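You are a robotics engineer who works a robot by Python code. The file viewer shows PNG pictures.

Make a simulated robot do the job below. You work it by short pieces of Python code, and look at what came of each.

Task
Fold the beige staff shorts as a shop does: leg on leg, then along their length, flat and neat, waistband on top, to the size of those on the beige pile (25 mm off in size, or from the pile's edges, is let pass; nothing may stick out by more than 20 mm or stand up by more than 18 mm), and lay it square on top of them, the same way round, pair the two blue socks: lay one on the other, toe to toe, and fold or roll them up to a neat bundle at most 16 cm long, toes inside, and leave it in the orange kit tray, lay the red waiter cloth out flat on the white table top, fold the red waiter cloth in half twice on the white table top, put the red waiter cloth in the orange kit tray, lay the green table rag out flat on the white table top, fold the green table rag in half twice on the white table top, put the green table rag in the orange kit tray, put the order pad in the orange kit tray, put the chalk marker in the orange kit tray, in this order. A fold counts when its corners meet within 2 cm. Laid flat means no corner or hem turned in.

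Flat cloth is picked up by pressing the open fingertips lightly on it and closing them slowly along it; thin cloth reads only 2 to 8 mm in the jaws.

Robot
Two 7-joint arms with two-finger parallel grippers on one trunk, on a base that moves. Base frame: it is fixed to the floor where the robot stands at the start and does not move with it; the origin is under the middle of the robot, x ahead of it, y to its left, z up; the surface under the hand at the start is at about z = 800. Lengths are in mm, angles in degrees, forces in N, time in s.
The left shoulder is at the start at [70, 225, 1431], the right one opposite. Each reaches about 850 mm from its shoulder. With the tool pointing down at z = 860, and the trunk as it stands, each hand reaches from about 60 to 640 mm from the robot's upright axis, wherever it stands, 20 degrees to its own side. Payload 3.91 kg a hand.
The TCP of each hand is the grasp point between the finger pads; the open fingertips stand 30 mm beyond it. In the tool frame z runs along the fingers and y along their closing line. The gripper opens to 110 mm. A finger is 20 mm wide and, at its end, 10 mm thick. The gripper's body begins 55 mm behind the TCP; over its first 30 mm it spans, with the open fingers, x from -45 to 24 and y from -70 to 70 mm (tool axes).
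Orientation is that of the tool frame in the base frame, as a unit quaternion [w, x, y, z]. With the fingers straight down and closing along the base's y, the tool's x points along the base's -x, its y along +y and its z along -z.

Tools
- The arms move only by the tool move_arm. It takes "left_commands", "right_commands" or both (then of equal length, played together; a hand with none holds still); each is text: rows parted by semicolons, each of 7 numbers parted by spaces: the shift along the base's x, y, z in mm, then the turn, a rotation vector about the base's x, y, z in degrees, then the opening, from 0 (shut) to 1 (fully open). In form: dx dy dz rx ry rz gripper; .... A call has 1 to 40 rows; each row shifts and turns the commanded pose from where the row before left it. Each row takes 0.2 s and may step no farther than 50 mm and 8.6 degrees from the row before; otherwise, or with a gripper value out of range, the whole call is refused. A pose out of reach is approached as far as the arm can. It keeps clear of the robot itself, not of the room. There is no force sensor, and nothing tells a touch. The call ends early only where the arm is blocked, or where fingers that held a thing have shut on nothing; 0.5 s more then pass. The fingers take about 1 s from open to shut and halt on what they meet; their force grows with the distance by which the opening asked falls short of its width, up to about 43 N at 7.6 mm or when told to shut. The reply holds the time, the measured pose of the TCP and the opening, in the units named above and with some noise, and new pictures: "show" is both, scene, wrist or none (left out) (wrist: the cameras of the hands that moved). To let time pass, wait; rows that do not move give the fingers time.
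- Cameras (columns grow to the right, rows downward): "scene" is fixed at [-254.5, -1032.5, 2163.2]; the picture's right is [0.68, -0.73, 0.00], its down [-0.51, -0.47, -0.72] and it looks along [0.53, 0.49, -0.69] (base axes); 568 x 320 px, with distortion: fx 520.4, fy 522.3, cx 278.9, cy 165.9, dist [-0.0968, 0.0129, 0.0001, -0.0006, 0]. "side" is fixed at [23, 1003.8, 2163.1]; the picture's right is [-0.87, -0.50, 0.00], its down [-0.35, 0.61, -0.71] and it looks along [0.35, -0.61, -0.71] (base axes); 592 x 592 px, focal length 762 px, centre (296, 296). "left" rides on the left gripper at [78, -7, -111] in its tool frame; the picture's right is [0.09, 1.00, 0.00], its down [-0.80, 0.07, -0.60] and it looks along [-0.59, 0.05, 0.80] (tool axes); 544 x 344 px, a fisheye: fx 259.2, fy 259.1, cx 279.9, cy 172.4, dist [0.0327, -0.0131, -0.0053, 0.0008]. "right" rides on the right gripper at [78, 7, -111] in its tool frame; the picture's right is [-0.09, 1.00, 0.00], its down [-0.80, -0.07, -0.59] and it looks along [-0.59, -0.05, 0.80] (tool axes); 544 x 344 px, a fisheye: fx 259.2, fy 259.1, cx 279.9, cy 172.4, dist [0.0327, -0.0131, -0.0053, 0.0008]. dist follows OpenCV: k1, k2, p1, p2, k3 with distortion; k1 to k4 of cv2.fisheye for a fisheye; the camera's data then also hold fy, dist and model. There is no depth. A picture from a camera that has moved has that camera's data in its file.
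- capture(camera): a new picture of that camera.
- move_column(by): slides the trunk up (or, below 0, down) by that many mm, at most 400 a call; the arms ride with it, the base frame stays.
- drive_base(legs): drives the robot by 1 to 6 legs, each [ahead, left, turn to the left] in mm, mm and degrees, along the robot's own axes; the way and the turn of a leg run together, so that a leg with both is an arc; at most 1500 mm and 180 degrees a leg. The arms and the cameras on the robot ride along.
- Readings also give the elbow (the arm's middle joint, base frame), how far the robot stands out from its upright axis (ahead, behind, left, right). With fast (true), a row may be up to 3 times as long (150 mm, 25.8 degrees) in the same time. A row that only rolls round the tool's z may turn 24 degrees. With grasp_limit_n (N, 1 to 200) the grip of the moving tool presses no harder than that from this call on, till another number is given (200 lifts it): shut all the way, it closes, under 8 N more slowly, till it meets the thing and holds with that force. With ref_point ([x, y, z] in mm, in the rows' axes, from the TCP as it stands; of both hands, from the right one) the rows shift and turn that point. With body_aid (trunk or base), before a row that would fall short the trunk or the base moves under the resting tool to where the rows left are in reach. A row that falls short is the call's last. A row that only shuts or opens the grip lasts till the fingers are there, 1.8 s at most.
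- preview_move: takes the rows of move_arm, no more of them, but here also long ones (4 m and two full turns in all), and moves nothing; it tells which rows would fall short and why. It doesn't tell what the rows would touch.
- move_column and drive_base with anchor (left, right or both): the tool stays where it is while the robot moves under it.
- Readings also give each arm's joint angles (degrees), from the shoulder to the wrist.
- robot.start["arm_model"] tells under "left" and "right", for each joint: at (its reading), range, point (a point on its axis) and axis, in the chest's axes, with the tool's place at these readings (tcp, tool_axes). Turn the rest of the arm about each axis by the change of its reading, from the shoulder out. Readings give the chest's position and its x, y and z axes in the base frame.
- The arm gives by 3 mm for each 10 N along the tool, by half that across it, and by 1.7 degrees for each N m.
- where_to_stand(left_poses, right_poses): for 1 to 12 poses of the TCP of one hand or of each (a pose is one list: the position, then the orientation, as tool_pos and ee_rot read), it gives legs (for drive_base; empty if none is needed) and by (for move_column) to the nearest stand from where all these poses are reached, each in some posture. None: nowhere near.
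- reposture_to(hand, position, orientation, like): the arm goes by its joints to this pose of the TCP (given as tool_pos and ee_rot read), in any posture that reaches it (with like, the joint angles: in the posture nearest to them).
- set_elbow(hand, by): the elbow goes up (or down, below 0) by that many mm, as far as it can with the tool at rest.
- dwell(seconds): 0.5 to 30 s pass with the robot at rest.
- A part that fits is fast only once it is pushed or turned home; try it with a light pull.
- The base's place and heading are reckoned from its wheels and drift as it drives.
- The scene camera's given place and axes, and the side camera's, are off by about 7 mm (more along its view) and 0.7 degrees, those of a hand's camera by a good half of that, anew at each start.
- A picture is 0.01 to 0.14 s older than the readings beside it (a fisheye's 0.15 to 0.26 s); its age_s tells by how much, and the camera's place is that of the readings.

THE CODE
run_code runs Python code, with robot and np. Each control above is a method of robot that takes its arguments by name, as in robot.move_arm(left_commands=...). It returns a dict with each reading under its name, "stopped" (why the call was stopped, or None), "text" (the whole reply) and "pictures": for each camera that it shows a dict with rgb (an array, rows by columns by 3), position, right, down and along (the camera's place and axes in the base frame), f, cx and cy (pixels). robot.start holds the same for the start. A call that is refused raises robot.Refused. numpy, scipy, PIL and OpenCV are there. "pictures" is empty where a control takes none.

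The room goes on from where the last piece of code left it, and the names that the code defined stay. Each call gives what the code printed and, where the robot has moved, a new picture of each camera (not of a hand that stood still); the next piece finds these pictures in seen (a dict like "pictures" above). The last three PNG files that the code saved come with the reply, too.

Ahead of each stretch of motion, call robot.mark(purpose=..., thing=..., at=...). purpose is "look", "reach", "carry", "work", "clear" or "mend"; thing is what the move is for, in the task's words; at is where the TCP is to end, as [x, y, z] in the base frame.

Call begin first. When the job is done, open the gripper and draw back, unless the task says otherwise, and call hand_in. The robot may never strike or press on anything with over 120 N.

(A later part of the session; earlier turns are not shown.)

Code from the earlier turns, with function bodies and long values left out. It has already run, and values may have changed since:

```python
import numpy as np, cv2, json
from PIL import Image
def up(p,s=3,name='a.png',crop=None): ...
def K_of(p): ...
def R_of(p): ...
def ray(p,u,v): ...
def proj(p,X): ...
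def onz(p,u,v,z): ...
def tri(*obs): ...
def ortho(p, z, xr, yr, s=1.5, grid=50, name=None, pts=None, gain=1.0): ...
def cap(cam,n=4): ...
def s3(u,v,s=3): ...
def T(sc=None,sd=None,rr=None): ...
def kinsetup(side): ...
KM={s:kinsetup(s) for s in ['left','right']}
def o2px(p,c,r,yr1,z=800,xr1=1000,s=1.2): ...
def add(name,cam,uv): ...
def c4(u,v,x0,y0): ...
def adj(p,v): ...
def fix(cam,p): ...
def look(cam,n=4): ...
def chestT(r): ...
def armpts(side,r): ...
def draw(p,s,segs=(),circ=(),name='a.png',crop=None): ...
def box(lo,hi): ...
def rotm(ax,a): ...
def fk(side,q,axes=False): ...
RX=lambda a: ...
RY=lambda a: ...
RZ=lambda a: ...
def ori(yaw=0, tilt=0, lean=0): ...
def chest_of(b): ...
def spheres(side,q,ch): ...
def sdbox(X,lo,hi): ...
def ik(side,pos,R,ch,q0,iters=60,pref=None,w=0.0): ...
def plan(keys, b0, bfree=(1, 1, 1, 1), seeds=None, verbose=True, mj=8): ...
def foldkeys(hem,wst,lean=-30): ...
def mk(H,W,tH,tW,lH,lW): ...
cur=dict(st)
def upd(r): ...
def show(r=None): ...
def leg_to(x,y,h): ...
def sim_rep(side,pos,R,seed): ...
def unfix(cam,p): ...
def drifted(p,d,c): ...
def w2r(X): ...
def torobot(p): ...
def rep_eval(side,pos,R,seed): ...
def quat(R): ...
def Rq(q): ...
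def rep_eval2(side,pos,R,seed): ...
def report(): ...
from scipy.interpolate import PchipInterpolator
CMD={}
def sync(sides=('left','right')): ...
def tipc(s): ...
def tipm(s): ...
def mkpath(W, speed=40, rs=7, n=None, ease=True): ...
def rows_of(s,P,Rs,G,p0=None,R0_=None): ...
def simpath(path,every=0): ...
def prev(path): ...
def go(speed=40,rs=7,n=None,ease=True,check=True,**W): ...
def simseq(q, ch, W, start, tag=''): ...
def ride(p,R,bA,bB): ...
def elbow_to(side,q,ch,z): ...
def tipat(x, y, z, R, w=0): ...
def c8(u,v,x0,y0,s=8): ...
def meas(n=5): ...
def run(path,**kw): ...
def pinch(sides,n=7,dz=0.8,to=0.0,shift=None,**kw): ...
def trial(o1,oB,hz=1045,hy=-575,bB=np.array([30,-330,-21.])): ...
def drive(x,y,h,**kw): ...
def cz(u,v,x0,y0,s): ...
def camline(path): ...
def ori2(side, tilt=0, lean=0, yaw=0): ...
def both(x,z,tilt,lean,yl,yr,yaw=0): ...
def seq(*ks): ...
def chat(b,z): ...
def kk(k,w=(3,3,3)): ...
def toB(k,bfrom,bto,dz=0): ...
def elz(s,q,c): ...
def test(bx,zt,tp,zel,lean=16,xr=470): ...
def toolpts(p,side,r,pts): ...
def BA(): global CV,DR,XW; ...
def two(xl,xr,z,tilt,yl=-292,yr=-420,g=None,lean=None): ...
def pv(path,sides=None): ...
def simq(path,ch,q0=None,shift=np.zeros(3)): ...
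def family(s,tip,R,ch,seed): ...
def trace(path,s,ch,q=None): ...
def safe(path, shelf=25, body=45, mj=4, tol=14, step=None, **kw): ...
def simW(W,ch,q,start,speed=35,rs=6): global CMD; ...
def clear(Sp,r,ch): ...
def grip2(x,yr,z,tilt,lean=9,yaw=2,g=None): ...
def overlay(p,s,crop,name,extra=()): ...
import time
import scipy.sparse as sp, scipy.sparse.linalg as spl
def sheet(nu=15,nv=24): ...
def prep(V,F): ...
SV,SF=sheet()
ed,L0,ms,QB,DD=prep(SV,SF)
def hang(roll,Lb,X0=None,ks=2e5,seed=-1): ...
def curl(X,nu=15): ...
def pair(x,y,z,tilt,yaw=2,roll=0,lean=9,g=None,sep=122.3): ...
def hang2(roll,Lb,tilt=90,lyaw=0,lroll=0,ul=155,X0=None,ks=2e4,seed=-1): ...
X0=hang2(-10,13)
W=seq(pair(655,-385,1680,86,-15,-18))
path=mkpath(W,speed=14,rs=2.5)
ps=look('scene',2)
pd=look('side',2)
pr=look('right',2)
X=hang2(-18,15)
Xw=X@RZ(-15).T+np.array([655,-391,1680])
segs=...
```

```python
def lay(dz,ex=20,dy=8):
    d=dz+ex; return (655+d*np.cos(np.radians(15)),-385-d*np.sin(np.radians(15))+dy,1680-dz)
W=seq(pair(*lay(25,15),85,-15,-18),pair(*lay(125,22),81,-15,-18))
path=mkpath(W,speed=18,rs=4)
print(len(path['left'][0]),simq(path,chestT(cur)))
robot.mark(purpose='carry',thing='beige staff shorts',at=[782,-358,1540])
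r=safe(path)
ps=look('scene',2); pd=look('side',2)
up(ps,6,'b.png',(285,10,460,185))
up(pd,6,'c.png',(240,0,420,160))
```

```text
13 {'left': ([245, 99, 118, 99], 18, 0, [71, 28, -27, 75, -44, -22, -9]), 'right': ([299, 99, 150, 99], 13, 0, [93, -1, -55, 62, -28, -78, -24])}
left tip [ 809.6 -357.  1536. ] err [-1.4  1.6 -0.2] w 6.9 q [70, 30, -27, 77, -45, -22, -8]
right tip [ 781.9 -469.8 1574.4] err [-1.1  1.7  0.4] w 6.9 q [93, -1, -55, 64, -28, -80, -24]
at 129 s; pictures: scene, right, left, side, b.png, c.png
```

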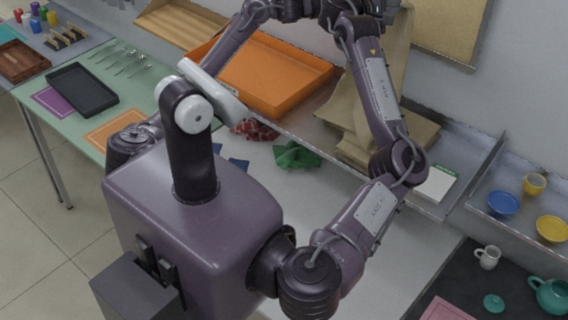

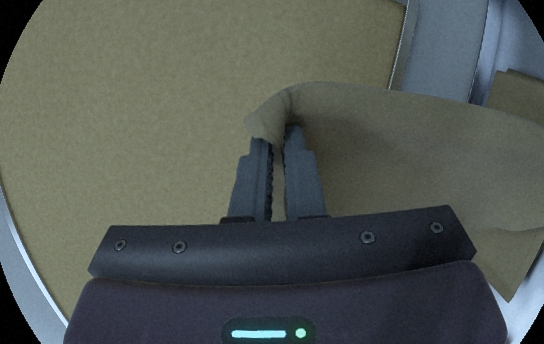

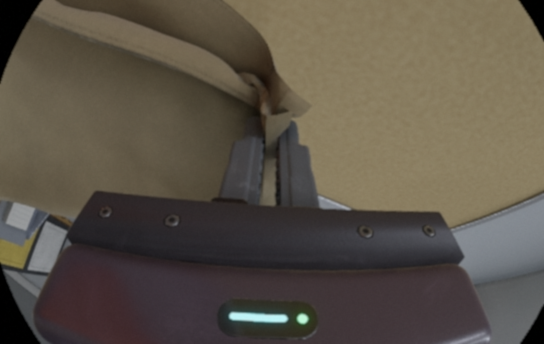

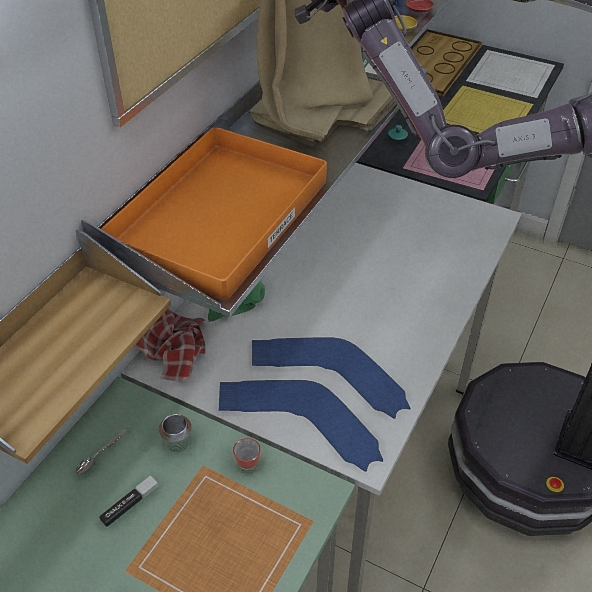

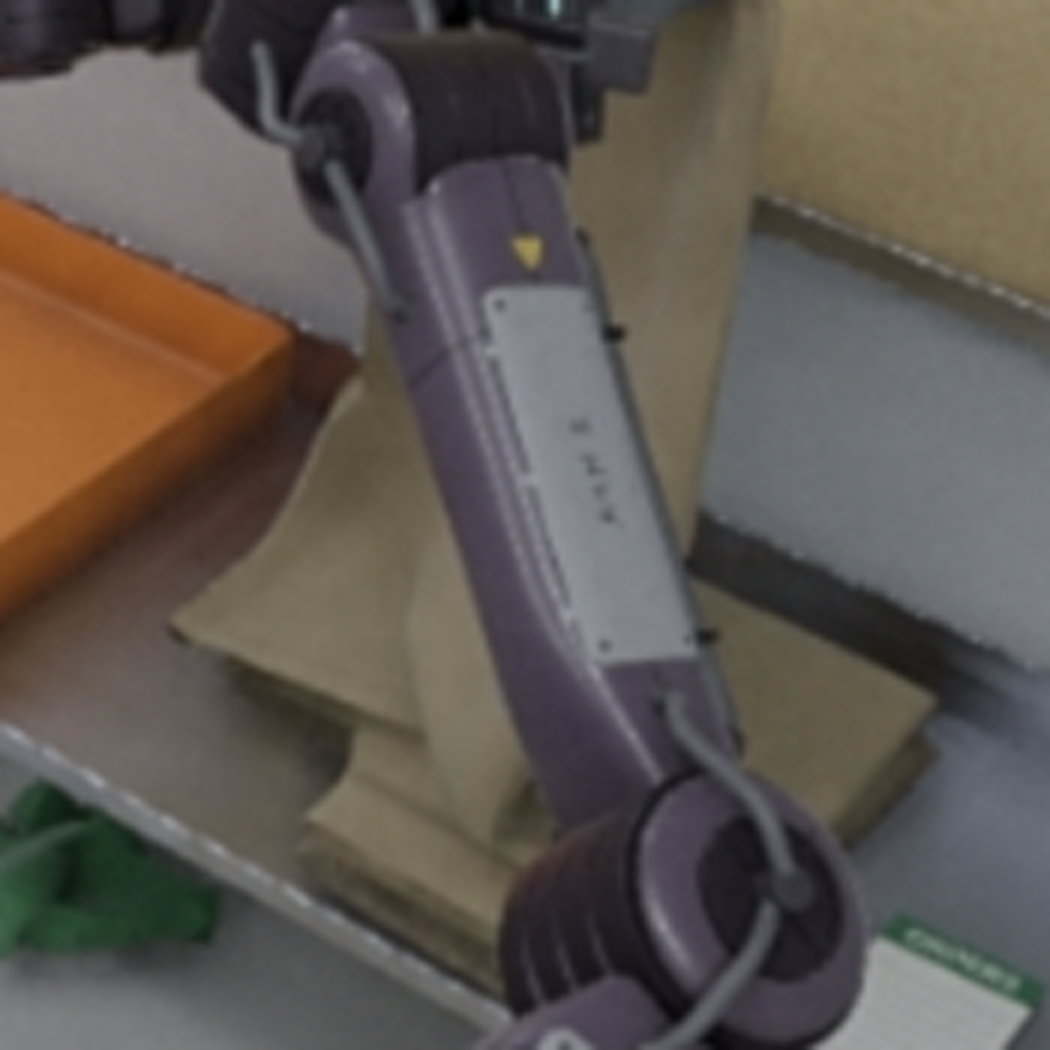

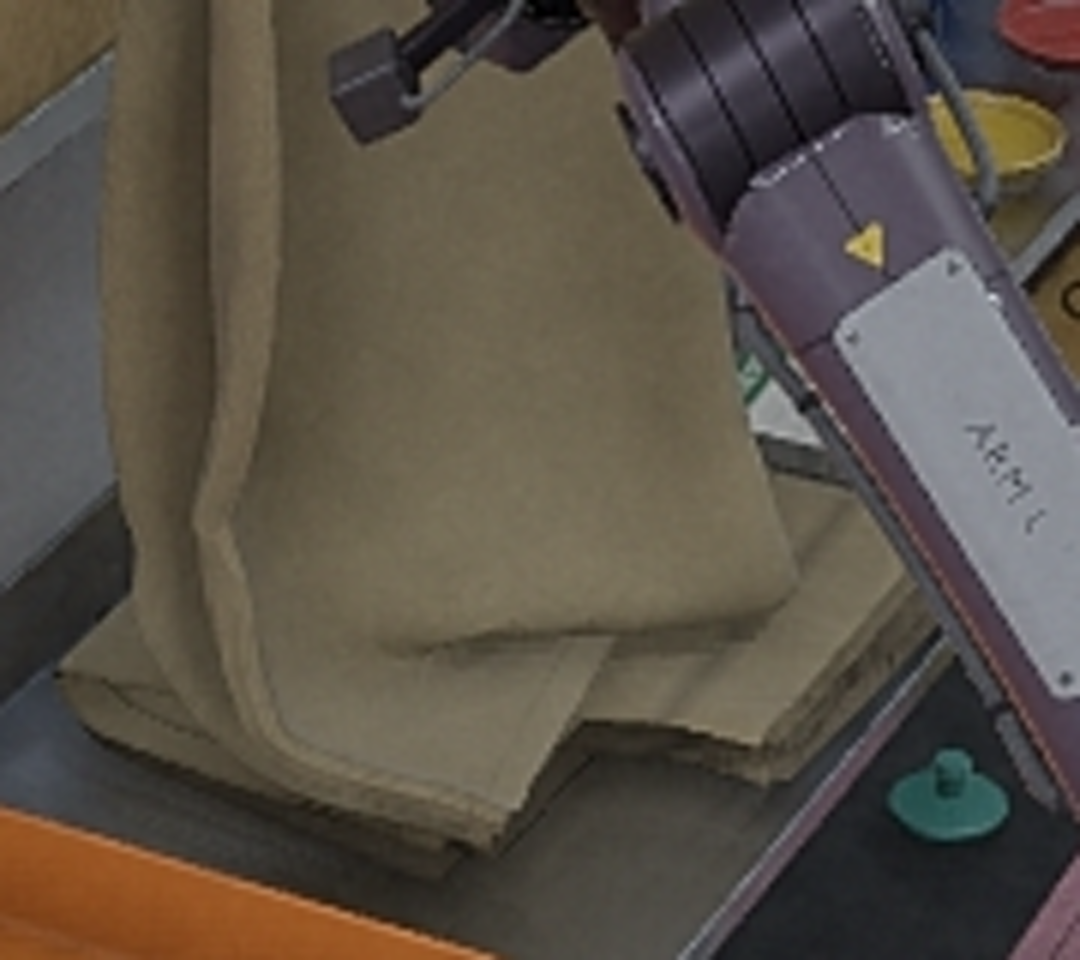

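```python
pr=look('right',4); pl=look('left',4); pd=look('side',4)
up(pr,4,'a.png',(340,40,544,330))
ortho(pd,1190,(580,930),(-660,-260),2.4,50,'b.png',gain=1.4)
print(tri((ps,285+175/6,10+625/6),(pd,240+510/6,825/6)))
```

```text
(array([ 687.7, -302.2, 1197.6]), [2.9, 2.9])
at 129 s; pictures: a.png, b.png
```

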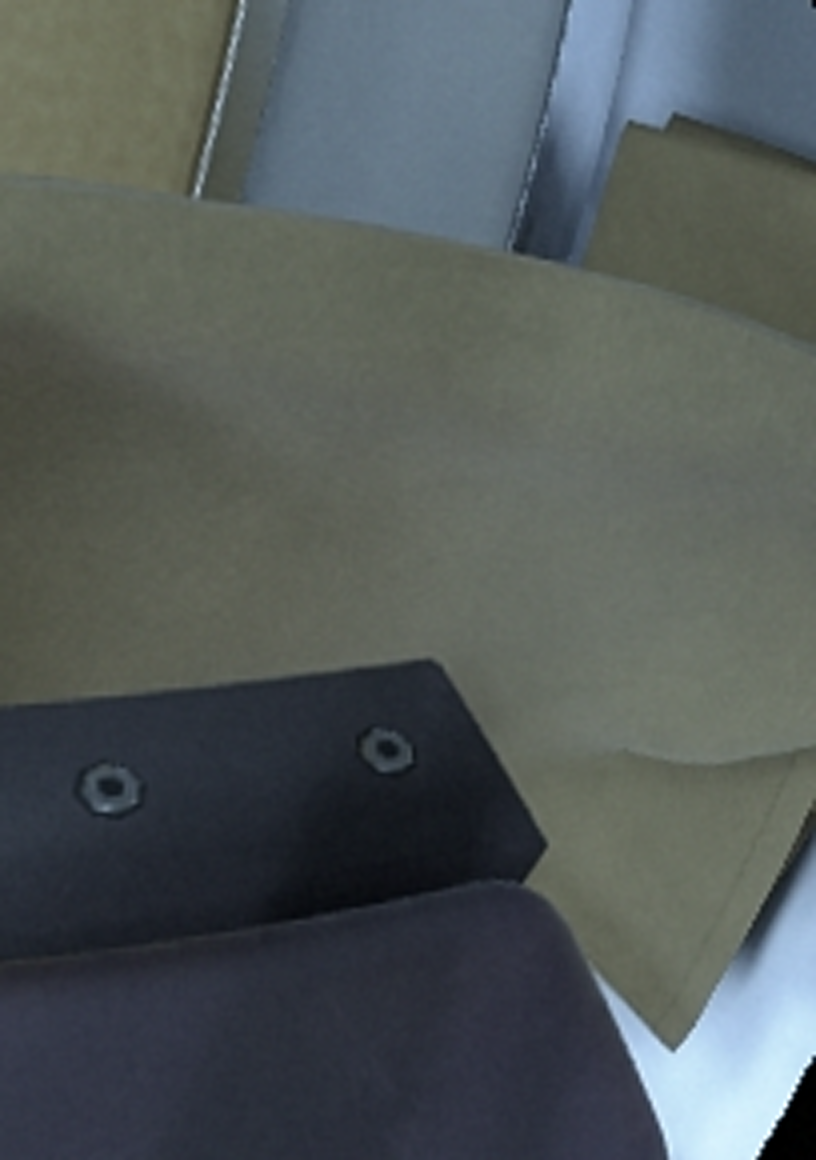

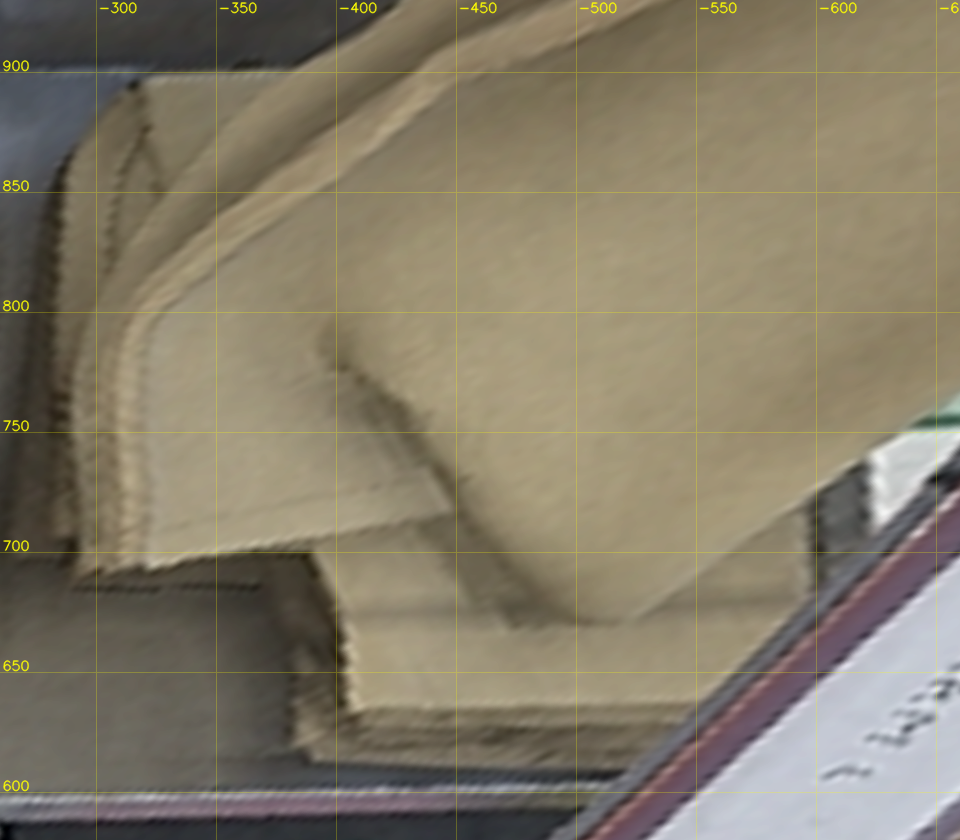

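```python
W=seq(pair(690,-390,1668,85,-15,-18),pair(605,-405,1682,88,-12,-17),pair(555,-415,1595,88,-10,-16),pair(562,-424,1480,86,-10,-16),pair(640,-442,1380,80,-10,-15),pair(740,-472,1312,75,-7,-8),pair(850,-504,1330,75,2,0))
path=mkpath(W,speed=[32,24,26,30,26,26,26],rs=5)
print(len(path['left'][0]),simq(path,chestT(cur))); 
```

```text
33 {'left': ([92, 99, 86, 99], 4, 0, [56, 14, -43, 73, -4, -44, -43]), 'right': ([112, 99, 79, 99], 1, 0, [88, 28, -92, 73, -14, -35, 12])}
at 129 s; pictures: none, as the robot has not moved
```

```python
print(KM['left'][5].T, KM['right'][5].T, sep='\n')
def qtrace(path,ch=None,every=2,q0=None):
    ch=chestT(cur) if ch is None else ch
    for s in path:
        q=np.array(cur[s+'_joint angles']) if q0 is None else q0[s]
        for i,(P,R) in enumerate(zip(*path[s][:2])):
            q,e=ik(s,P,R,ch,q)
            if i%every==0 or i==len(path[s][0])-1:
                Sp,r_,_,_=spheres(s,q,ch); print(s[0],i,(P+30*R[:,2]).round().astype(int).tolist(),q.round().astype(int).tolist(),int(e),[int(c.min()) for c in clear(Sp,r_,ch)])
qtrace(path)
```

```text
[[ -66.  -23. -147.    2.  -84. -115. -172.]
 [ 170.  147.  147.  144.   84.  115.  172.]]
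[[ -66.  -23. -147.    2.  -84. -115. -172.]
 [ 170.  147.  147.  144.   84.  115.  172.]]
l 0 [800, -353, 1554] [72, 30, -26, 77, -47, -23, -7] 0 [248, 99, 129, 99]
l 2 [758, -340, 1611] [76, 32, -22, 83, -55, -26, 1] 0 [261, 99, 171, 99]
l 4 [714, -334, 1645] [78, 34, -19, 90, -61, -28, 8] 0 [271, 99, 215, 99]
l 6 [666, -338, 1658] [77, 37, -16, 100, -66, -31, 17] 0 [278, 99, 264, 99]
l 8 [621, -347, 1664] [78, 38, -15, 109, -72, -35, 27] 0 [284, 99, 310, 99]
l 10 [586, -352, 1639] [74, 41, -13, 120, -77, -36, 35] 0 [287, 99, 346, 99]
l 12 [564, -356, 1583] [62, 45, -9, 131, -73, -39, 37] 0 [294, 99, 367, 99]
l 14 [566, -361, 1525] [45, 46, -5, 136, -62, -41, 27] 0 [307, 99, 365, 99]
l 16 [571, -366, 1466] [26, 45, -4, 139, -44, -42, 9] 0 [256, 99, 360, 99]
l 18 [591, -372, 1421] [20, 43, -8, 136, -33, -41, -4] 0 [213, 99, 340, 99]
l 20 [628, -379, 1382] [21, 40, -14, 128, -27, -39, -13] 0 [168, 99, 302, 99]
l 22 [665, -388, 1351] [25, 37, -20, 119, -23, -38, -20] 0 [134, 99, 266, 99]
l 24 [702, -398, 1320] [29, 33, -26, 110, -19, -38, -27] 0 [105, 99, 228, 99]
l 26 [741, -410, 1304] [35, 28, -30, 101, -17, -38, -31] 0 [92, 99, 189, 99]
l 28 [782, -422, 1306] [42, 23, -36, 91, -12, -41, -37] 0 [95, 99, 150, 99]
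l 30 [823, -435, 1317] [51, 17, -41, 80, -6, -43, -41] 0 [107, 99, 109, 99]
l 32 [847, -443, 1330] [56, 14, -43, 73, -4, -44, -43] 0 [120, 99, 86, 99]
r 0 [771, -466, 1592] [94, -2, -53, 63, -29, -81, -24] 0 [304, 99, 162, 99]
r 2 [728, -452, 1649] [97, -5, -47, 65, -32, -87, -27] 0 [322, 99, 205, 99]
r 4 [685, -447, 1683] [98, -8, -42, 69, -34, -93, -29] 0 [328, 99, 248, 99]
r 6 [640, -451, 1695] [95, -8, -38, 79, -37, -100, -31] 0 [313, 99, 294, 99]
r 8 [598, -461, 1700] [91, -9, -33, 90, -39, -106, -33] 0 [295, 99, 336, 99]
r 10 [565, -468, 1674] [84, -10, -33, 100, -40, -111, -34] 0 [268, 99, 369, 99]
r 12 [546, -473, 1617] [75, -7, -37, 111, -40, -114, -31] 0 [233, 99, 388, 99]
r 14 [547, -477, 1558] [68, -1, -42, 117, -41, -113, -25] 0 [212, 99, 387, 99]
r 16 [552, -482, 1499] [64, 5, -49, 120, -42, -111, -16] 0 [203, 99, 382, 99]
r 18 [572, -488, 1454] [63, 10, -53, 119, -42, -107, -10] 0 [203, 99, 362, 99]
r 20 [609, -495, 1416] [64, 16, -57, 115, -43, -100, -2] 0 [208, 99, 324, 99]
r 22 [646, -505, 1380] [68, 21, -63, 109, -42, -92, 6] 0 [177, 99, 287, 99]
r 24 [686, -517, 1342] [76, 26, -75, 104, -38, -80, 15] 0 [133, 99, 247, 99]
r 26 [728, -531, 1321] [82, 28, -84, 98, -31, -70, 18] 0 [112, 99, 204, 99]
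r 28 [774, -544, 1321] [86, 30, -90, 91, -22, -57, 16] 0 [112, 99, 158, 99]
r 30 [824, -557, 1325] [88, 29, -92, 80, -16, -43, 13] 0 [115, 99, 108, 99]
r 32 [853, -565, 1330] [88, 28, -92, 73, -14, -35, 12] 0 [120, 99, 79, 99]
at 129 s; pictures: none, as the robot has not moved
```

```python
W=seq(pair(690,-390,1668,82,-15,-18),pair(605,-402,1682,79,-11,-17),pair(556,-412,1595,74,-8,-16),pair(564,-422,1480,70,-8,-16),pair(640,-440,1380,70,-9,-15),pair(740,-470,1312,72,-7,-8),pair(850,-504,1330,75,2,0))
path=mkpath(W,speed=[32,24,26,30,26,26,26],rs=5)
print(len(path['left'][0]),simq(path,chestT(cur)))
robot.mark(purpose='mend',thing='beige staff shorts',at=[820,-440,1338])
r=safe(path,mj=6)
ps=look('scene',2); pd=look('side',2)
overlay(ps,3,(200,0,568,320),'a.png')
overlay(pd,4,(220,0,480,230),'b.png')
```

```text
33 {'left': ([98, 99, 86, 99], 0, 0, [64, 20, -56, 73, -8, -42, -26]), 'right': ([116, 99, 79, 98], 0, 16, [60, 20, -50, 74, -9, -41, -31])}
{'left': ([98, 99, 86, 99], 0, 0, [64, 20, -56, 73, -8, -42, -26]), 'right': ([116, 99, 79, 98], 0, 16, [60, 20, -50, 74, -9, -41, -31])}
Traceback (most recent call last):
  File "code85", line 5, in <module>
    r=safe(path,mj=6)
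  File "code59", line 6, in safe
    if bad: print(o); raise RuntimeError('margins')
                      ^^^^^^^^^^^^^^^^^^^^^^^^^^^^^
RuntimeError: margins
at 129 s; pictures: none, as the robot has not moved
```

```python
def mk(t):
    W=seq(pair(690,-390,1668,t[0],-15,-18),pair(608,-402,1678,t[1],-11,-17),pair(560,-412,1595,t[2],-8,-16),pair(568,-422,1480,t[3],-8,-16),pair(640,-440,1380,t[4],-9,-15),pair(740,-470,1312,t[5],-7,-8),pair(850,-504,1330,75,2,0))
    return mkpath(W,speed=[32,24,26,30,26,26,26],rs=5)
for t in ([85,88,88,86,80,75],[87,92,92,88,80,75],[85,88,86,80,75,73],[88,95,96,90,82,76],[86,90,90,82,76,73]):
    print(t,simq(mk(t),chestT(cur)))
```

```text
[85, 88, 88, 86, 80, 75] {'left': ([92, 99, 86, 99], 5, 0, [57, 15, -44, 73, -4, -43, -41]), 'right': ([111, 99, 79, 99], 4, 0, [88, 28, -92, 73, -14, -35, 11])}
[87, 92, 92, 88, 80, 75] {'left': ([92, 99, 86, 99], 4, 0, [57, 15, -45, 73, -5, -43, -40]), 'right': ([111, 99, 79, 99], 7, 0, [86, 28, -90, 73, -14, -35, 10])}
[85, 88, 86, 80, 75, 73] {'left': ([97, 99, 86, 99], 5, 0, [57, 15, -46, 73, -5, -43, -39]), 'right': ([115, 99, 79, 99], 1, 0, [82, 28, -84, 73, -13, -36, 4])}
[88, 95, 96, 90, 82, 76] {'left': ([90, 99, 86, 99], 4, 0, [57, 15, -46, 73, -5, -43, -39]), 'right': ([109, 99, 79, 99], 10, 0, [88, 28, -92, 73, -14, -35, 12])}
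[86, 90, 90, 82, 76, 73] {'left': ([96, 99, 86, 99], 6, 0, [58, 16, -46, 73, -5, -43, -38]), 'right': ([115, 99, 79, 99], 4, 0, [82, 28, -84, 73, -13, -36, 4])}
at 129 s; pictures: none, as the robot has not moved
```

```python
path=mk([88,96,96,84,77,74]); print(simq(path,chestT(cur)))
robot.mark(purpose='mend',thing='beige staff shorts',at=[820,-440,1338])
r=safe(path,mj=5)
ps=look('scene',2); pd=look('side',2)
overlay(ps,3,(200,0,568,320),'a.png')
overlay(pd,4,(220,0,480,230),'b.png')
```

```text
{'left': ([94, 99, 86, 99], 5, 0, [58, 16, -47, 73, -5, -43, -37]), 'right': ([113, 99, 79, 99], 6, 0, [82, 28, -84, 73, -13, -36, 4])}
left tip [ 846.7 -440.9 1329.8] err [-0.2  2.1 -0.3] w 6.7 q [57, 17, -46, 75, -6, -43, -37]
right tip [ 852.6 -563.4 1330.8] err [-0.5  1.7  0.8] w 6.9 q [61, 21, -52, 75, -9, -42, -29]
at 139 s; pictures: scene, right, left, side, a.png, b.png
```

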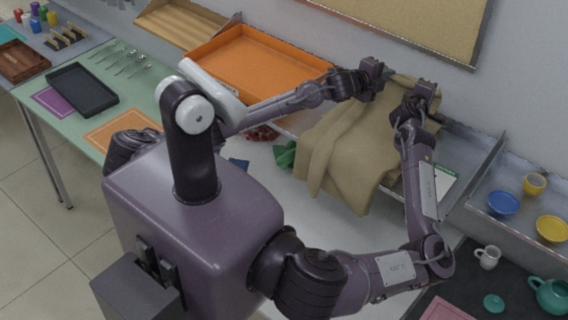

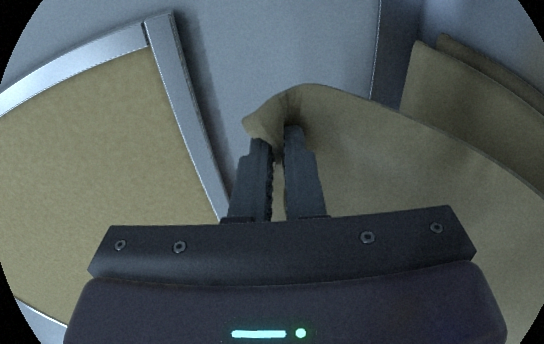

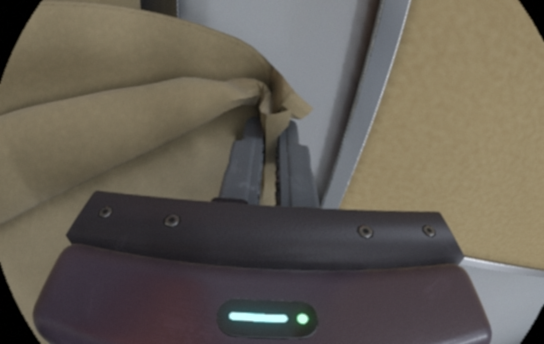

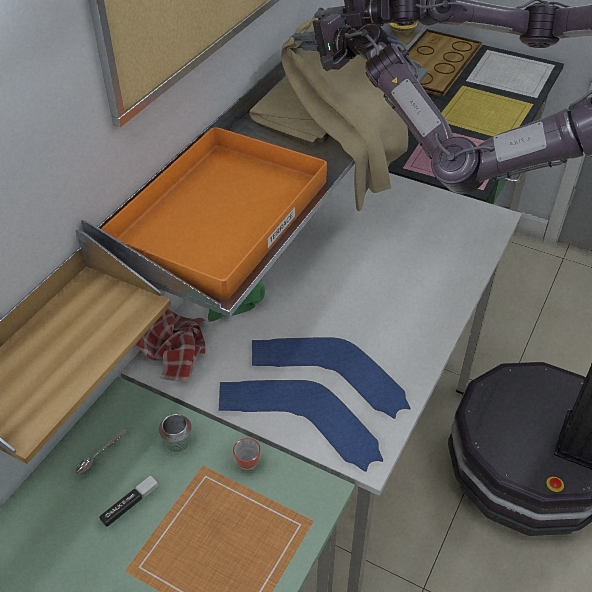

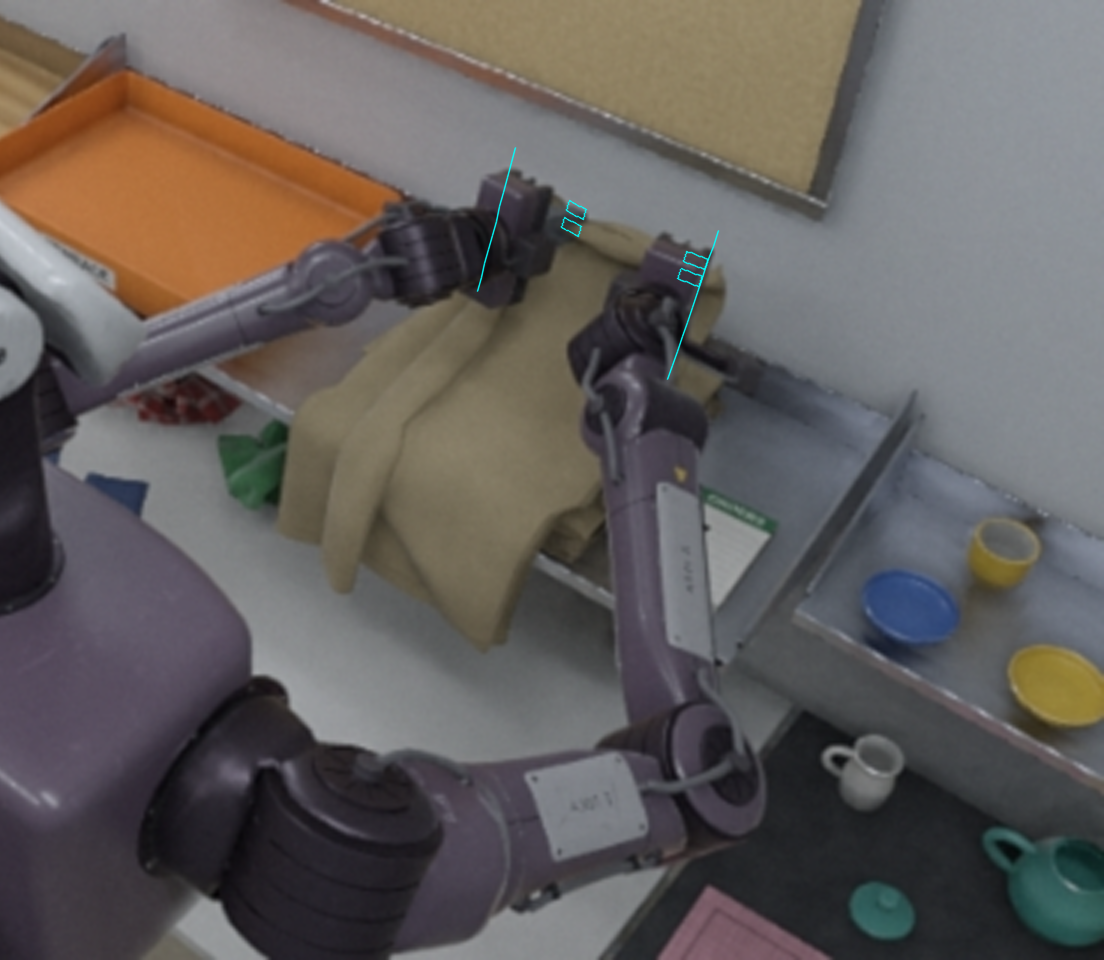

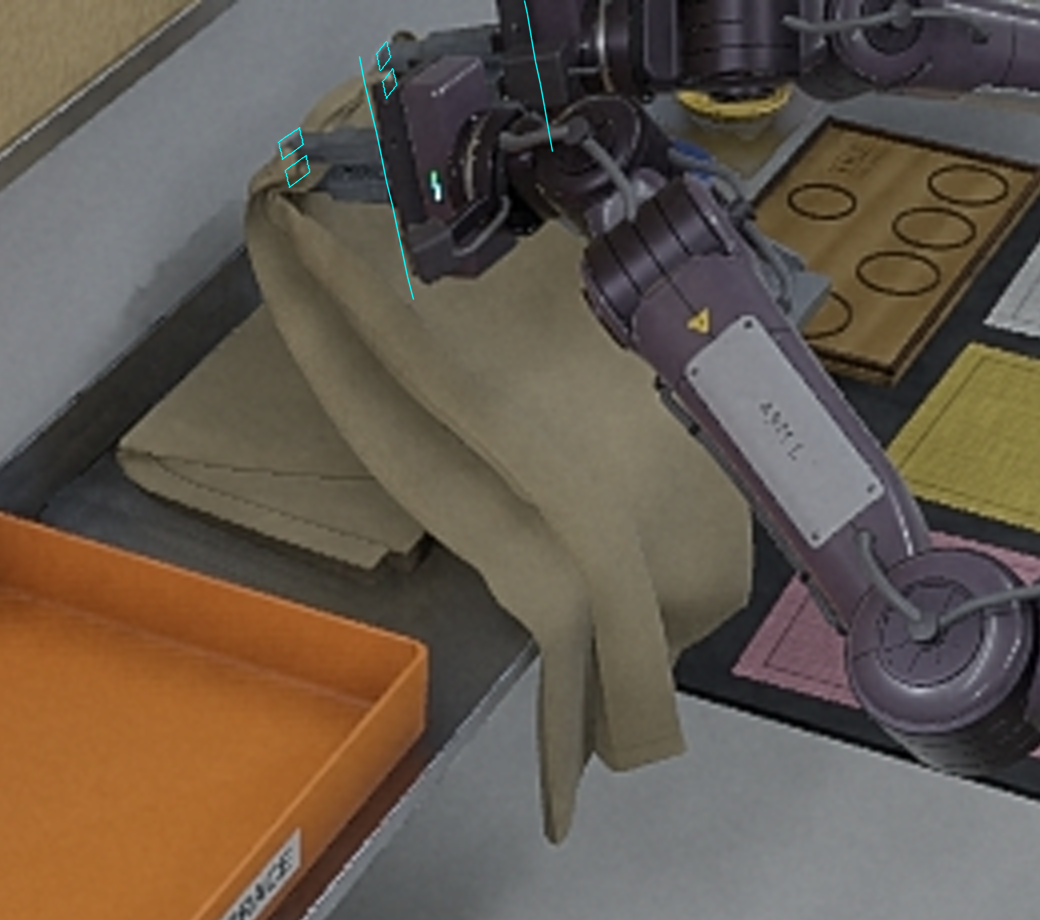

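```python
for Lb in (14,17):
  for ul in (155,178):
    X=None
    for roll in (0,-4,-8):
        X=hang2(roll,Lb,ul=ul,X0=X); print(Lb,ul,roll,curl(X))
pl=look('left',6)
up(pl,6,'a.png',(180,30,350,170))
pd=look('side',6); up(pd,12,'b.png',(270,15,350,85))
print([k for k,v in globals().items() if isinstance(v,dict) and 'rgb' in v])
import os; print(os.listdir('.'))
```

```text
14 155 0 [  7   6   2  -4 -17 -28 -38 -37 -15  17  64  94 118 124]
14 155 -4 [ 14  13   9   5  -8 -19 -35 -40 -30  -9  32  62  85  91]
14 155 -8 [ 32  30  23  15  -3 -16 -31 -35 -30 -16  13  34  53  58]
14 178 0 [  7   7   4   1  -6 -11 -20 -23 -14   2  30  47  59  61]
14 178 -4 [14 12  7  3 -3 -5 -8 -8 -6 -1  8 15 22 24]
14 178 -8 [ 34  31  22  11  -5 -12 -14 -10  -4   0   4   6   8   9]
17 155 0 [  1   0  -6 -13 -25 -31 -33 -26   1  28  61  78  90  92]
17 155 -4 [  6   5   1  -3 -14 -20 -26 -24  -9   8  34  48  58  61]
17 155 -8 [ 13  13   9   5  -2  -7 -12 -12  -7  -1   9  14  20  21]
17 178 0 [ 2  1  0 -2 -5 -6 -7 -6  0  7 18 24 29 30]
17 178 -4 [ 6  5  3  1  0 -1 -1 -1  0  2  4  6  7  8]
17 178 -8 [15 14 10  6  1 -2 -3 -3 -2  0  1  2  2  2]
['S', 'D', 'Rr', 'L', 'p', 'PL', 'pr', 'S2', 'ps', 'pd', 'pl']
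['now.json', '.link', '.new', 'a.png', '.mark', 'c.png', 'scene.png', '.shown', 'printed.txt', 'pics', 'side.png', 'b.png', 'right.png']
at 139 s; pictures: a.png, b.png
```

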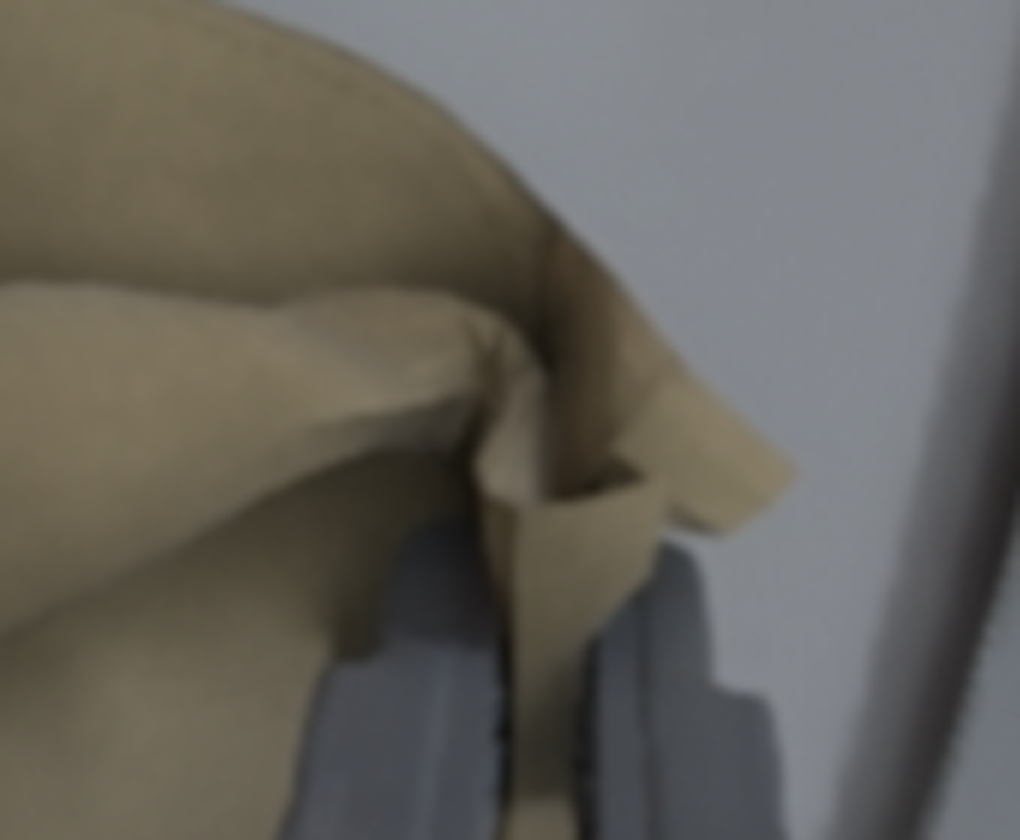

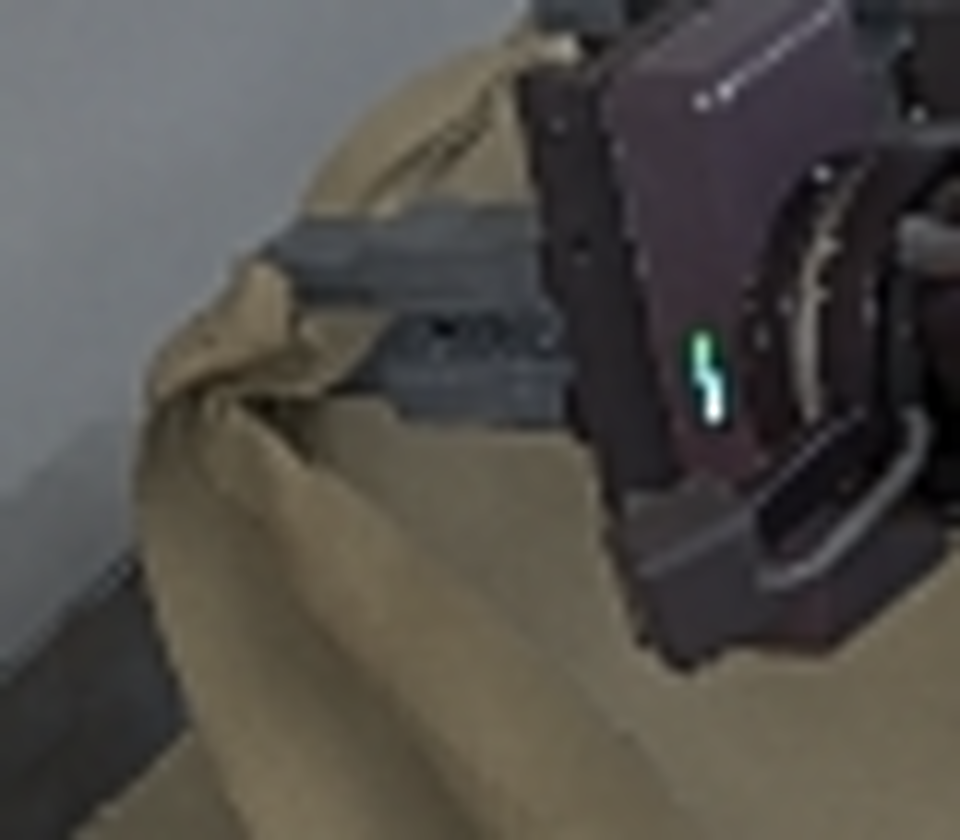

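```python
def sdf_boxes(P,boxes,rad):
    d=np.full(len(P),1e9); n=np.zeros_like(P)
    for lo,hi in boxes:
        lo=np.array(lo,float)+rad; hi=np.array(hi,float)-rad
        q=P-np.clip(P,lo,hi); l=np.linalg.norm(q,axis=1); nn=np.where(l[:,None]>1e-9,q/np.maximum(l,1e-9)[:,None],[0,0,1.]); dd=np.where(l>1e-9,l,P[:,2]-hi[2])-rad
        k=dd<d; d[k]=dd[k]; n[k]=nn[k]
    return d,n
BOX=[((609,-770,1100),(1000,225,1155)),((640,-614,1100),(908,-412,1188)),((701,-610,1100),(908,-305,1185))]
class Cloth:
    def __init__(s,V,F,Lb,mu=0.7,boxes=BOX,ks=2e4):
        s.V,s.F=V,F; s.ed,s.L0,s.m,s.Q,s.D=prep(V,F); s.kb=Lb**3/3; s.mu=mu; s.ks=ks; s.boxes=boxes
        s.D3=sp.kron(s.D,sp.eye(3)).tocsr(); s.Hb=s.kb*sp.kron(s.Q,sp.eye(3)).tocsr()
        s.S=sp.vstack([sp.eye(len(V)),abs(s.D)*0.5]).tocsr(); s.S3=sp.kron(s.S,sp.eye(3)).tocsr()
    def step(s,fx,Xf,h=0.04,its=6,damp=0.93):
        Xn=s.X; Y=Xn+h*s.v*damp; M=s.m/9810/h**2; kc=600.
        Pn=s.S@Xn; d,nn=sdf_boxes(Pn,s.boxes,8); lam=s.mu*kc*np.maximum(-d,0); ep=0.15
        X=Y.copy(); X[fx]=Xf; f3=np.repeat(~fx,3)
        bd=lambda B:sp.bsr_matrix((B,np.arange(len(B)),np.arange(len(B)+1)))
        def en(X):
            P=s.S@X; d,_=sdf_boxes(P,s.boxes,8); u=P-Pn; u-=nn*(u*nn).sum(1)[:,None]
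            return s.ks/2*((np.linalg.norm(s.D@X,axis=1)-s.L0)**2).sum()+s.kb/2*((X-X[0])*(s.Q@(X-X[0]))).sum()+s.m@X[:,2]+(M*((X-Y)**2).sum(1)).sum()/2+kc/2*(np.minimum(d,0)**2).sum()+(lam*np.sqrt((u*u).sum(1)+ep**2)).sum()
        for it in range(its):
            dd=s.D@X; l=np.linalg.norm(dd,axis=1); n=dd/l[:,None]
            g=s.D.T@(s.ks*(l-s.L0)[:,None]*n)+s.kb*(s.Q@X)+M[:,None]*(X-Y); g[:,2]+=s.m
            t=np.maximum(1-s.L0/l,0); B=s.ks*(n[:,:,None]*n[:,None,:]*(1-t)[:,None,None]+t[:,None,None]*np.eye(3))
            P=s.S@X; d,nc=sdf_boxes(P,s.boxes,8); u=P-Pn; u-=nn*(u*nn).sum(1)[:,None]; ul=np.sqrt((u*u).sum(1)+ep**2)
            g+=s.S.T@(kc*np.minimum(d,0)[:,None]*nc+(lam/ul)[:,None]*u)
            C=(kc*(d<0))[:,None,None]*nc[:,:,None]*nc[:,None,:]+(lam/ul)[:,None,None]*(np.eye(3)-nn[:,:,None]*nn[:,None,:]-0.7*u[:,:,None]*u[:,None,:]/(ul**2)[:,None,None])
            H=s.D3.T@bd(B)@s.D3+s.Hb+sp.diags(np.repeat(M,3))+s.S3.T@bd(C)@s.S3
            dx=np.zeros(X.size); dx[f3]=-spl.spsolve(H.tocsr()[f3][:,f3].tocsc(),g.ravel()[f3]); dx=dx.reshape(-1,3)
            e0=en(X); a=1
            while en(X+a*dx)>e0 and a>1e-3: a/=2
            X=X+a*dx
            if abs(dx).max()<0.05: break
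        s.v=(X-Xn)/h; s.X=X
def clampX(fx,k):
    x,y,z,tilt,yaw,roll=k; T=np.radians(tilt); v=SV[fx,1]-42; u=SV[fx,0]-94
    return np.stack([v*np.sin(T),u,-v*np.cos(T)],1)@(RZ(yaw)@RX(roll)).T+[x,y,z]
def simlay(keys,times,Lb=14,ul=155,mu=0.7):
    fx=((abs(SV[:,0]-33)<12)|(abs(SV[:,0]-ul)<13))&(SV[:,1]<43)
    k0=keys[0]; c=Cloth(SV,SF,Lb,mu); c.X=hang2(k0[5],Lb,tilt=k0[3],ul=ul)@RZ(k0[4]).T+np.array(k0[:3]); c.v=np.zeros_like(c.X)
    f=PchipInterpolator(np.r_[0,np.cumsum(times)],np.array(keys,float)); out=[c.X.copy()]; T=np.cumsum(times); j=0
    for t in np.arange(0.04,T[-1]+0.001,0.04):
        c.step(fx,clampX(fx,f(min(t,T[-1]))),its=10)
        if t>=T[j]-1e-6: out.append(c.X.copy()); j=min(j+1,len(T)-1)
    return out
def render(Xs,name,F=None,s=1.0):
    F=SF if F is None else F; ims=[]
    for row in Xs:
        r_=[]
        for X in row:
            im=np.full((int(420*s),int(420*s),3),255,np.uint8); f=lambda P:np.stack([(-250-P[...,1])*s,(950-P[...,0])*s],-1).astype(np.int32)
            cv2.polylines(im,[f(np.array([(910,-598),(902,-328),(704,-320),(702,-395),(641,-421),(646,-614)]))],True,(255,0,0),1); cv2.line(im,(0,int(337*s)),(999,int(337*s)),(0,0,0))
            N=np.cross(X[F[:,1]]-X[F[:,0]],X[F[:,2]]-X[F[:,0]]); N/=np.linalg.norm(N,axis=1)[:,None]
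            for i in np.argsort(X[F].mean(1)[:,2]):
                if X[F[i]].mean(0)[2]>1330 and 0: continue
                c=int(80+150*abs(N[i,2])); cv2.fillPoly(im,[f(X[F[i]])],(c,c,c//2) if N[i,2]>0 else (c//2,c//2,c))
            cv2.polylines(im,[f(X[-15:])],False,(0,130,0),2); r_.append(im)
        ims.append(np.hstack(r_))
    w=max(i.shape[1] for i in ims); Image.fromarray(np.vstack([np.pad(i,((0,0),(0,w-i.shape[1]),(0,0))) for i in ims])).save(name)
t0=time.time()
o1=simlay([(655,-391,1668,86,-15,-18),(694,-393,1643,85,-15,-18),(797,-421,1543,81,-15,-18),(797,-421,1543,81,-15,-18)],[.72,1.8,.6],ul=145)
print(time.time()-t0,curl(o1[0]))
render([o1],'a.png',s=0.8)
```

```text
6.9294843673706055 [ 67  67  59  44   7 -35 -73 -79 -68 -45 -13   0   9  10]
at 139 s; pictures: a.png
```

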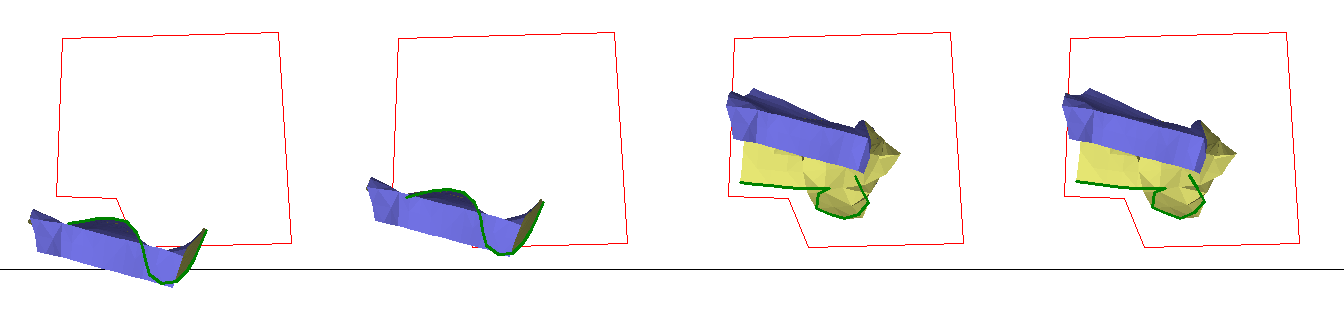

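```python
T={}
T['a']=([(600,-400,1660,86,-14,-17),(630,-410,1615,85,-14,-17),(700,-445,1590,84,-9,-11),(790,-485,1550,82,-2,-4),(860,-508,1490,80,2,0)],[.9,1.,1.,1.])
T['b']=([(580,-400,1640,86,-14,-17),(600,-405,1590,85,-14,-17),(660,-440,1555,84,-9,-10),(770,-485,1540,82,-2,-3),(865,-508,1490,80,2,0)],[.9,1.,1.2,1.])
T['c']=([(610,-420,1655,86,-11,-13),(660,-430,1625,85,-11,-13),(730,-455,1595,84,-8,-10),(800,-485,1550,82,-2,-4),(860,-508,1490,80,2,0)],[.9,1.,1.,1.])
O={k:simlay(*v,ul=150) for k,v in T.items()}
render(list(O.values()),'a.png',s=0.7)
```

```text
at 139 s; pictures: a.png
```

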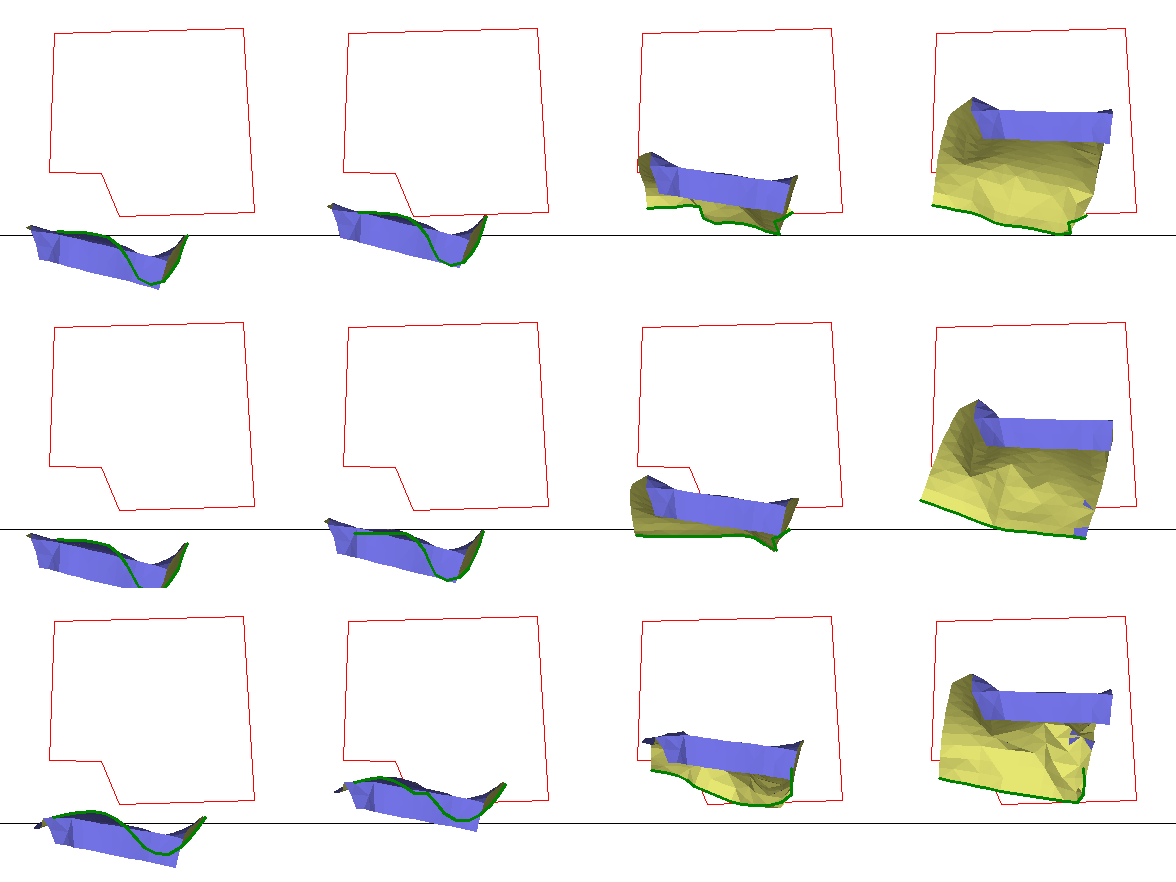

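```python
class Sim:
    def __init__(s):
        s.b=list(cur['robot x, y, heading']); s.z=cur['chest position'][2]; s.q={k:np.array(cur[k+'_joint angles'],float) for k in('left','right')}
        s.st={k:(tipc(k),CMD[k][1]) for k in('left','right')}
    def ch(s): return chat(s.b,s.z)
    def arms(s,W,tag=''):
        o,q,st_=simW(W,s.ch(),s.q,{k:s.st[k] for k in W}); s.q.update(q); s.st.update(st_); s.rep(tag,o)
    def rep(s,tag,o=None):
        sp_={k:spheres(k,s.q[k],s.ch()) for k in s.q}
        d=np.linalg.norm(sp_['left'][0][:,None]-sp_['right'][0][None],axis=2)-sp_['left'][1][:,None]-sp_['right'][1][None]
        for k in (o or s.q): print(tag,k[0],s.st[k][0].round().astype(int).tolist(),o[k] if o else ([int(c.min()) for c in clear(sp_[k][0],sp_[k][1],s.ch())],s.q[k].round().astype(int).tolist()),'elb',sp_[k][0][3].round().astype(int).tolist(),'gap',int(d.min()))
    def drive(s,x,y=None,h=None,anchor=()):
        b=[x,s.b[1] if y is None else y,s.b[2] if h is None else h]; s._mv(b,s.z,anchor,'drive')
    def col(s,by,anchor=()): s._mv(s.b,s.z+by,anchor,'col')
    def _mv(s,b,z,anchor,tag):
        b0,z0=np.array(s.b,float),s.z; mn={k:np.full(4,999.) for k in s.q}; mj={k:99 for k in s.q}; em={k:0 for k in s.q}
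        for f in np.linspace(0,1,11)[1:]:
            ch=chat(b0+(np.array(b)-b0)*f,z0+(z-z0)*f)
            for k in s.q:
                if k in anchor: s.q[k],e=ik(k,s.st[k][0]-30*s.st[k][1][:,2],s.st[k][1],ch,s.q[k]); em[k]=max(em[k],e)
                Sp,r_,_,_=spheres(k,s.q[k],ch); mn[k]=np.minimum(mn[k],[c.min() for c in clear(Sp,r_,ch)]); rng=KM[k][5]; mj[k]=min(mj[k],(s.q[k]-rng[:,0]).min(),(rng[:,1]-s.q[k]).min())
        for k in s.q:
            if k not in anchor: p,R=ride(*s.st[k],b0,b); s.st[k]=(p+[0,0,z-z0],R)
        s.b,s.z=list(b),z; s.rep(tag,{k:(mn[k].astype(int).tolist(),int(mj[k]),int(em[k]),s.q[k].round().astype(int).tolist()) for k in s.q})
    def elbow(s,k,z): s.q[k]=elbow_to(k,s.q[k],s.ch(),z); s.rep('elbow')
m=Sim(); m.rep('now')
m.arms(seq(pair(720,-504,1400,72),pair(575,-504,1400,62,2,-3),pair(510,-504,1320,45,2,-3)),'off')
m.drive(-190,-531)
m.arms(seq(pair(268,-510,1200,30,2,-3),pair(268,-510,1050,15,2,-3)),'down')
m.col(-170)
m.arms(seq(pair(310,-510,845,8,2,0),pair(350,-510,820,5,2,0)),'edge')
m.drive(-20,-525)
ortho(look('side'),0,(-800,400),(-1300,300),0.6,100,'a.png')
print({k:v for k,v in cur.items() if 'stand' in k or 'reach' in k})
```

```text
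now l [847, -443, 1330] ([126, 99, 93, 99], [57, 17, -46, 75, -6, -43, -37]) elb [343, -214, 1295] gap 57
now r [853, -565, 1330] ([127, 99, 86, 99], [61, 21, -52, 75, -9, -42, -29]) elb [369, -831, 1314] gap 57
off l [507, -443, 1317] ([134, 99, 101, -21], 0, 0, [12, -23, -10, 136, -44, -110, -50]) elb [175, -415, 1175] gap 56
off r [513, -565, 1323] ([134, 99, 94, -14], 0, 0, [16, -21, -14, 133, -46, -115, -46]) elb [201, -632, 1178] gap 56
drive l [286, -448, 1317] ([225, 99, 428, -21], 0, 0, [12, -23, -10, 136, -44, -110, -50]) elb [-46, -420, 1175] gap 56
drive r [292, -570, 1323] ([226, 99, 422, -14], 0, 0, [16, -21, -14, 133, -46, -115, -46]) elb [-20, -637, 1178] gap 56
down l [265, -449, 1047] ([282, 99, 587, -21], 0, 0, [-3, -16, -2, 112, -43, -96, -49]) elb [-119, -386, 1151] gap 59
down r [271, -571, 1053] ([275, 99, 580, -14], 0, 0, [0, -11, -9, 110, -46, -99, -39]) elb [-94, -692, 1146] gap 59
col l [265, -449, 877] ([280, 99, 585, 1], 7, 0, [-3, -16, -2, 112, -43, -96, -49]) elb [-119, -386, 981] gap 59
col r [271, -571, 883] ([276, 99, 581, 15], 12, 0, [0, -11, -9, 110, -46, -99, -39]) elb [-94, -692, 976] gap 59
edge l [347, -449, 820] ([245, 90, 483, 3], 7, 0, [18, -12, -1, 80, -37, -94, -49]) elb [-15, -362, 997] gap 51
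edge r [353, -571, 820] ([237, 90, 476, 6], 9, 0, [19, -12, -1, 78, -41, -93, -46]) elb [1, -686, 999] gap 51
drive l [517, -443, 820] ([97, 92, 313, 19], 11, 0, [18, -12, -1, 80, -37, -94, -49]) elb [155, -356, 997] gap 51
drive r [523, -565, 820] ([94, 89, 308, 19], 11, 0, [19, -12, -1, 78, -41, -93, -46]) elb [171, -680, 999] gap 51
{'stands out': [820.0, 260.0, 380.0, 400.0], 'right hand out of reach, approached as far as the arm can': "row 5 (row 5: the arm would meet the robot's body; short by 3.0 mm and 0.0 degrees)"}
at 139 s; pictures: a.png
```

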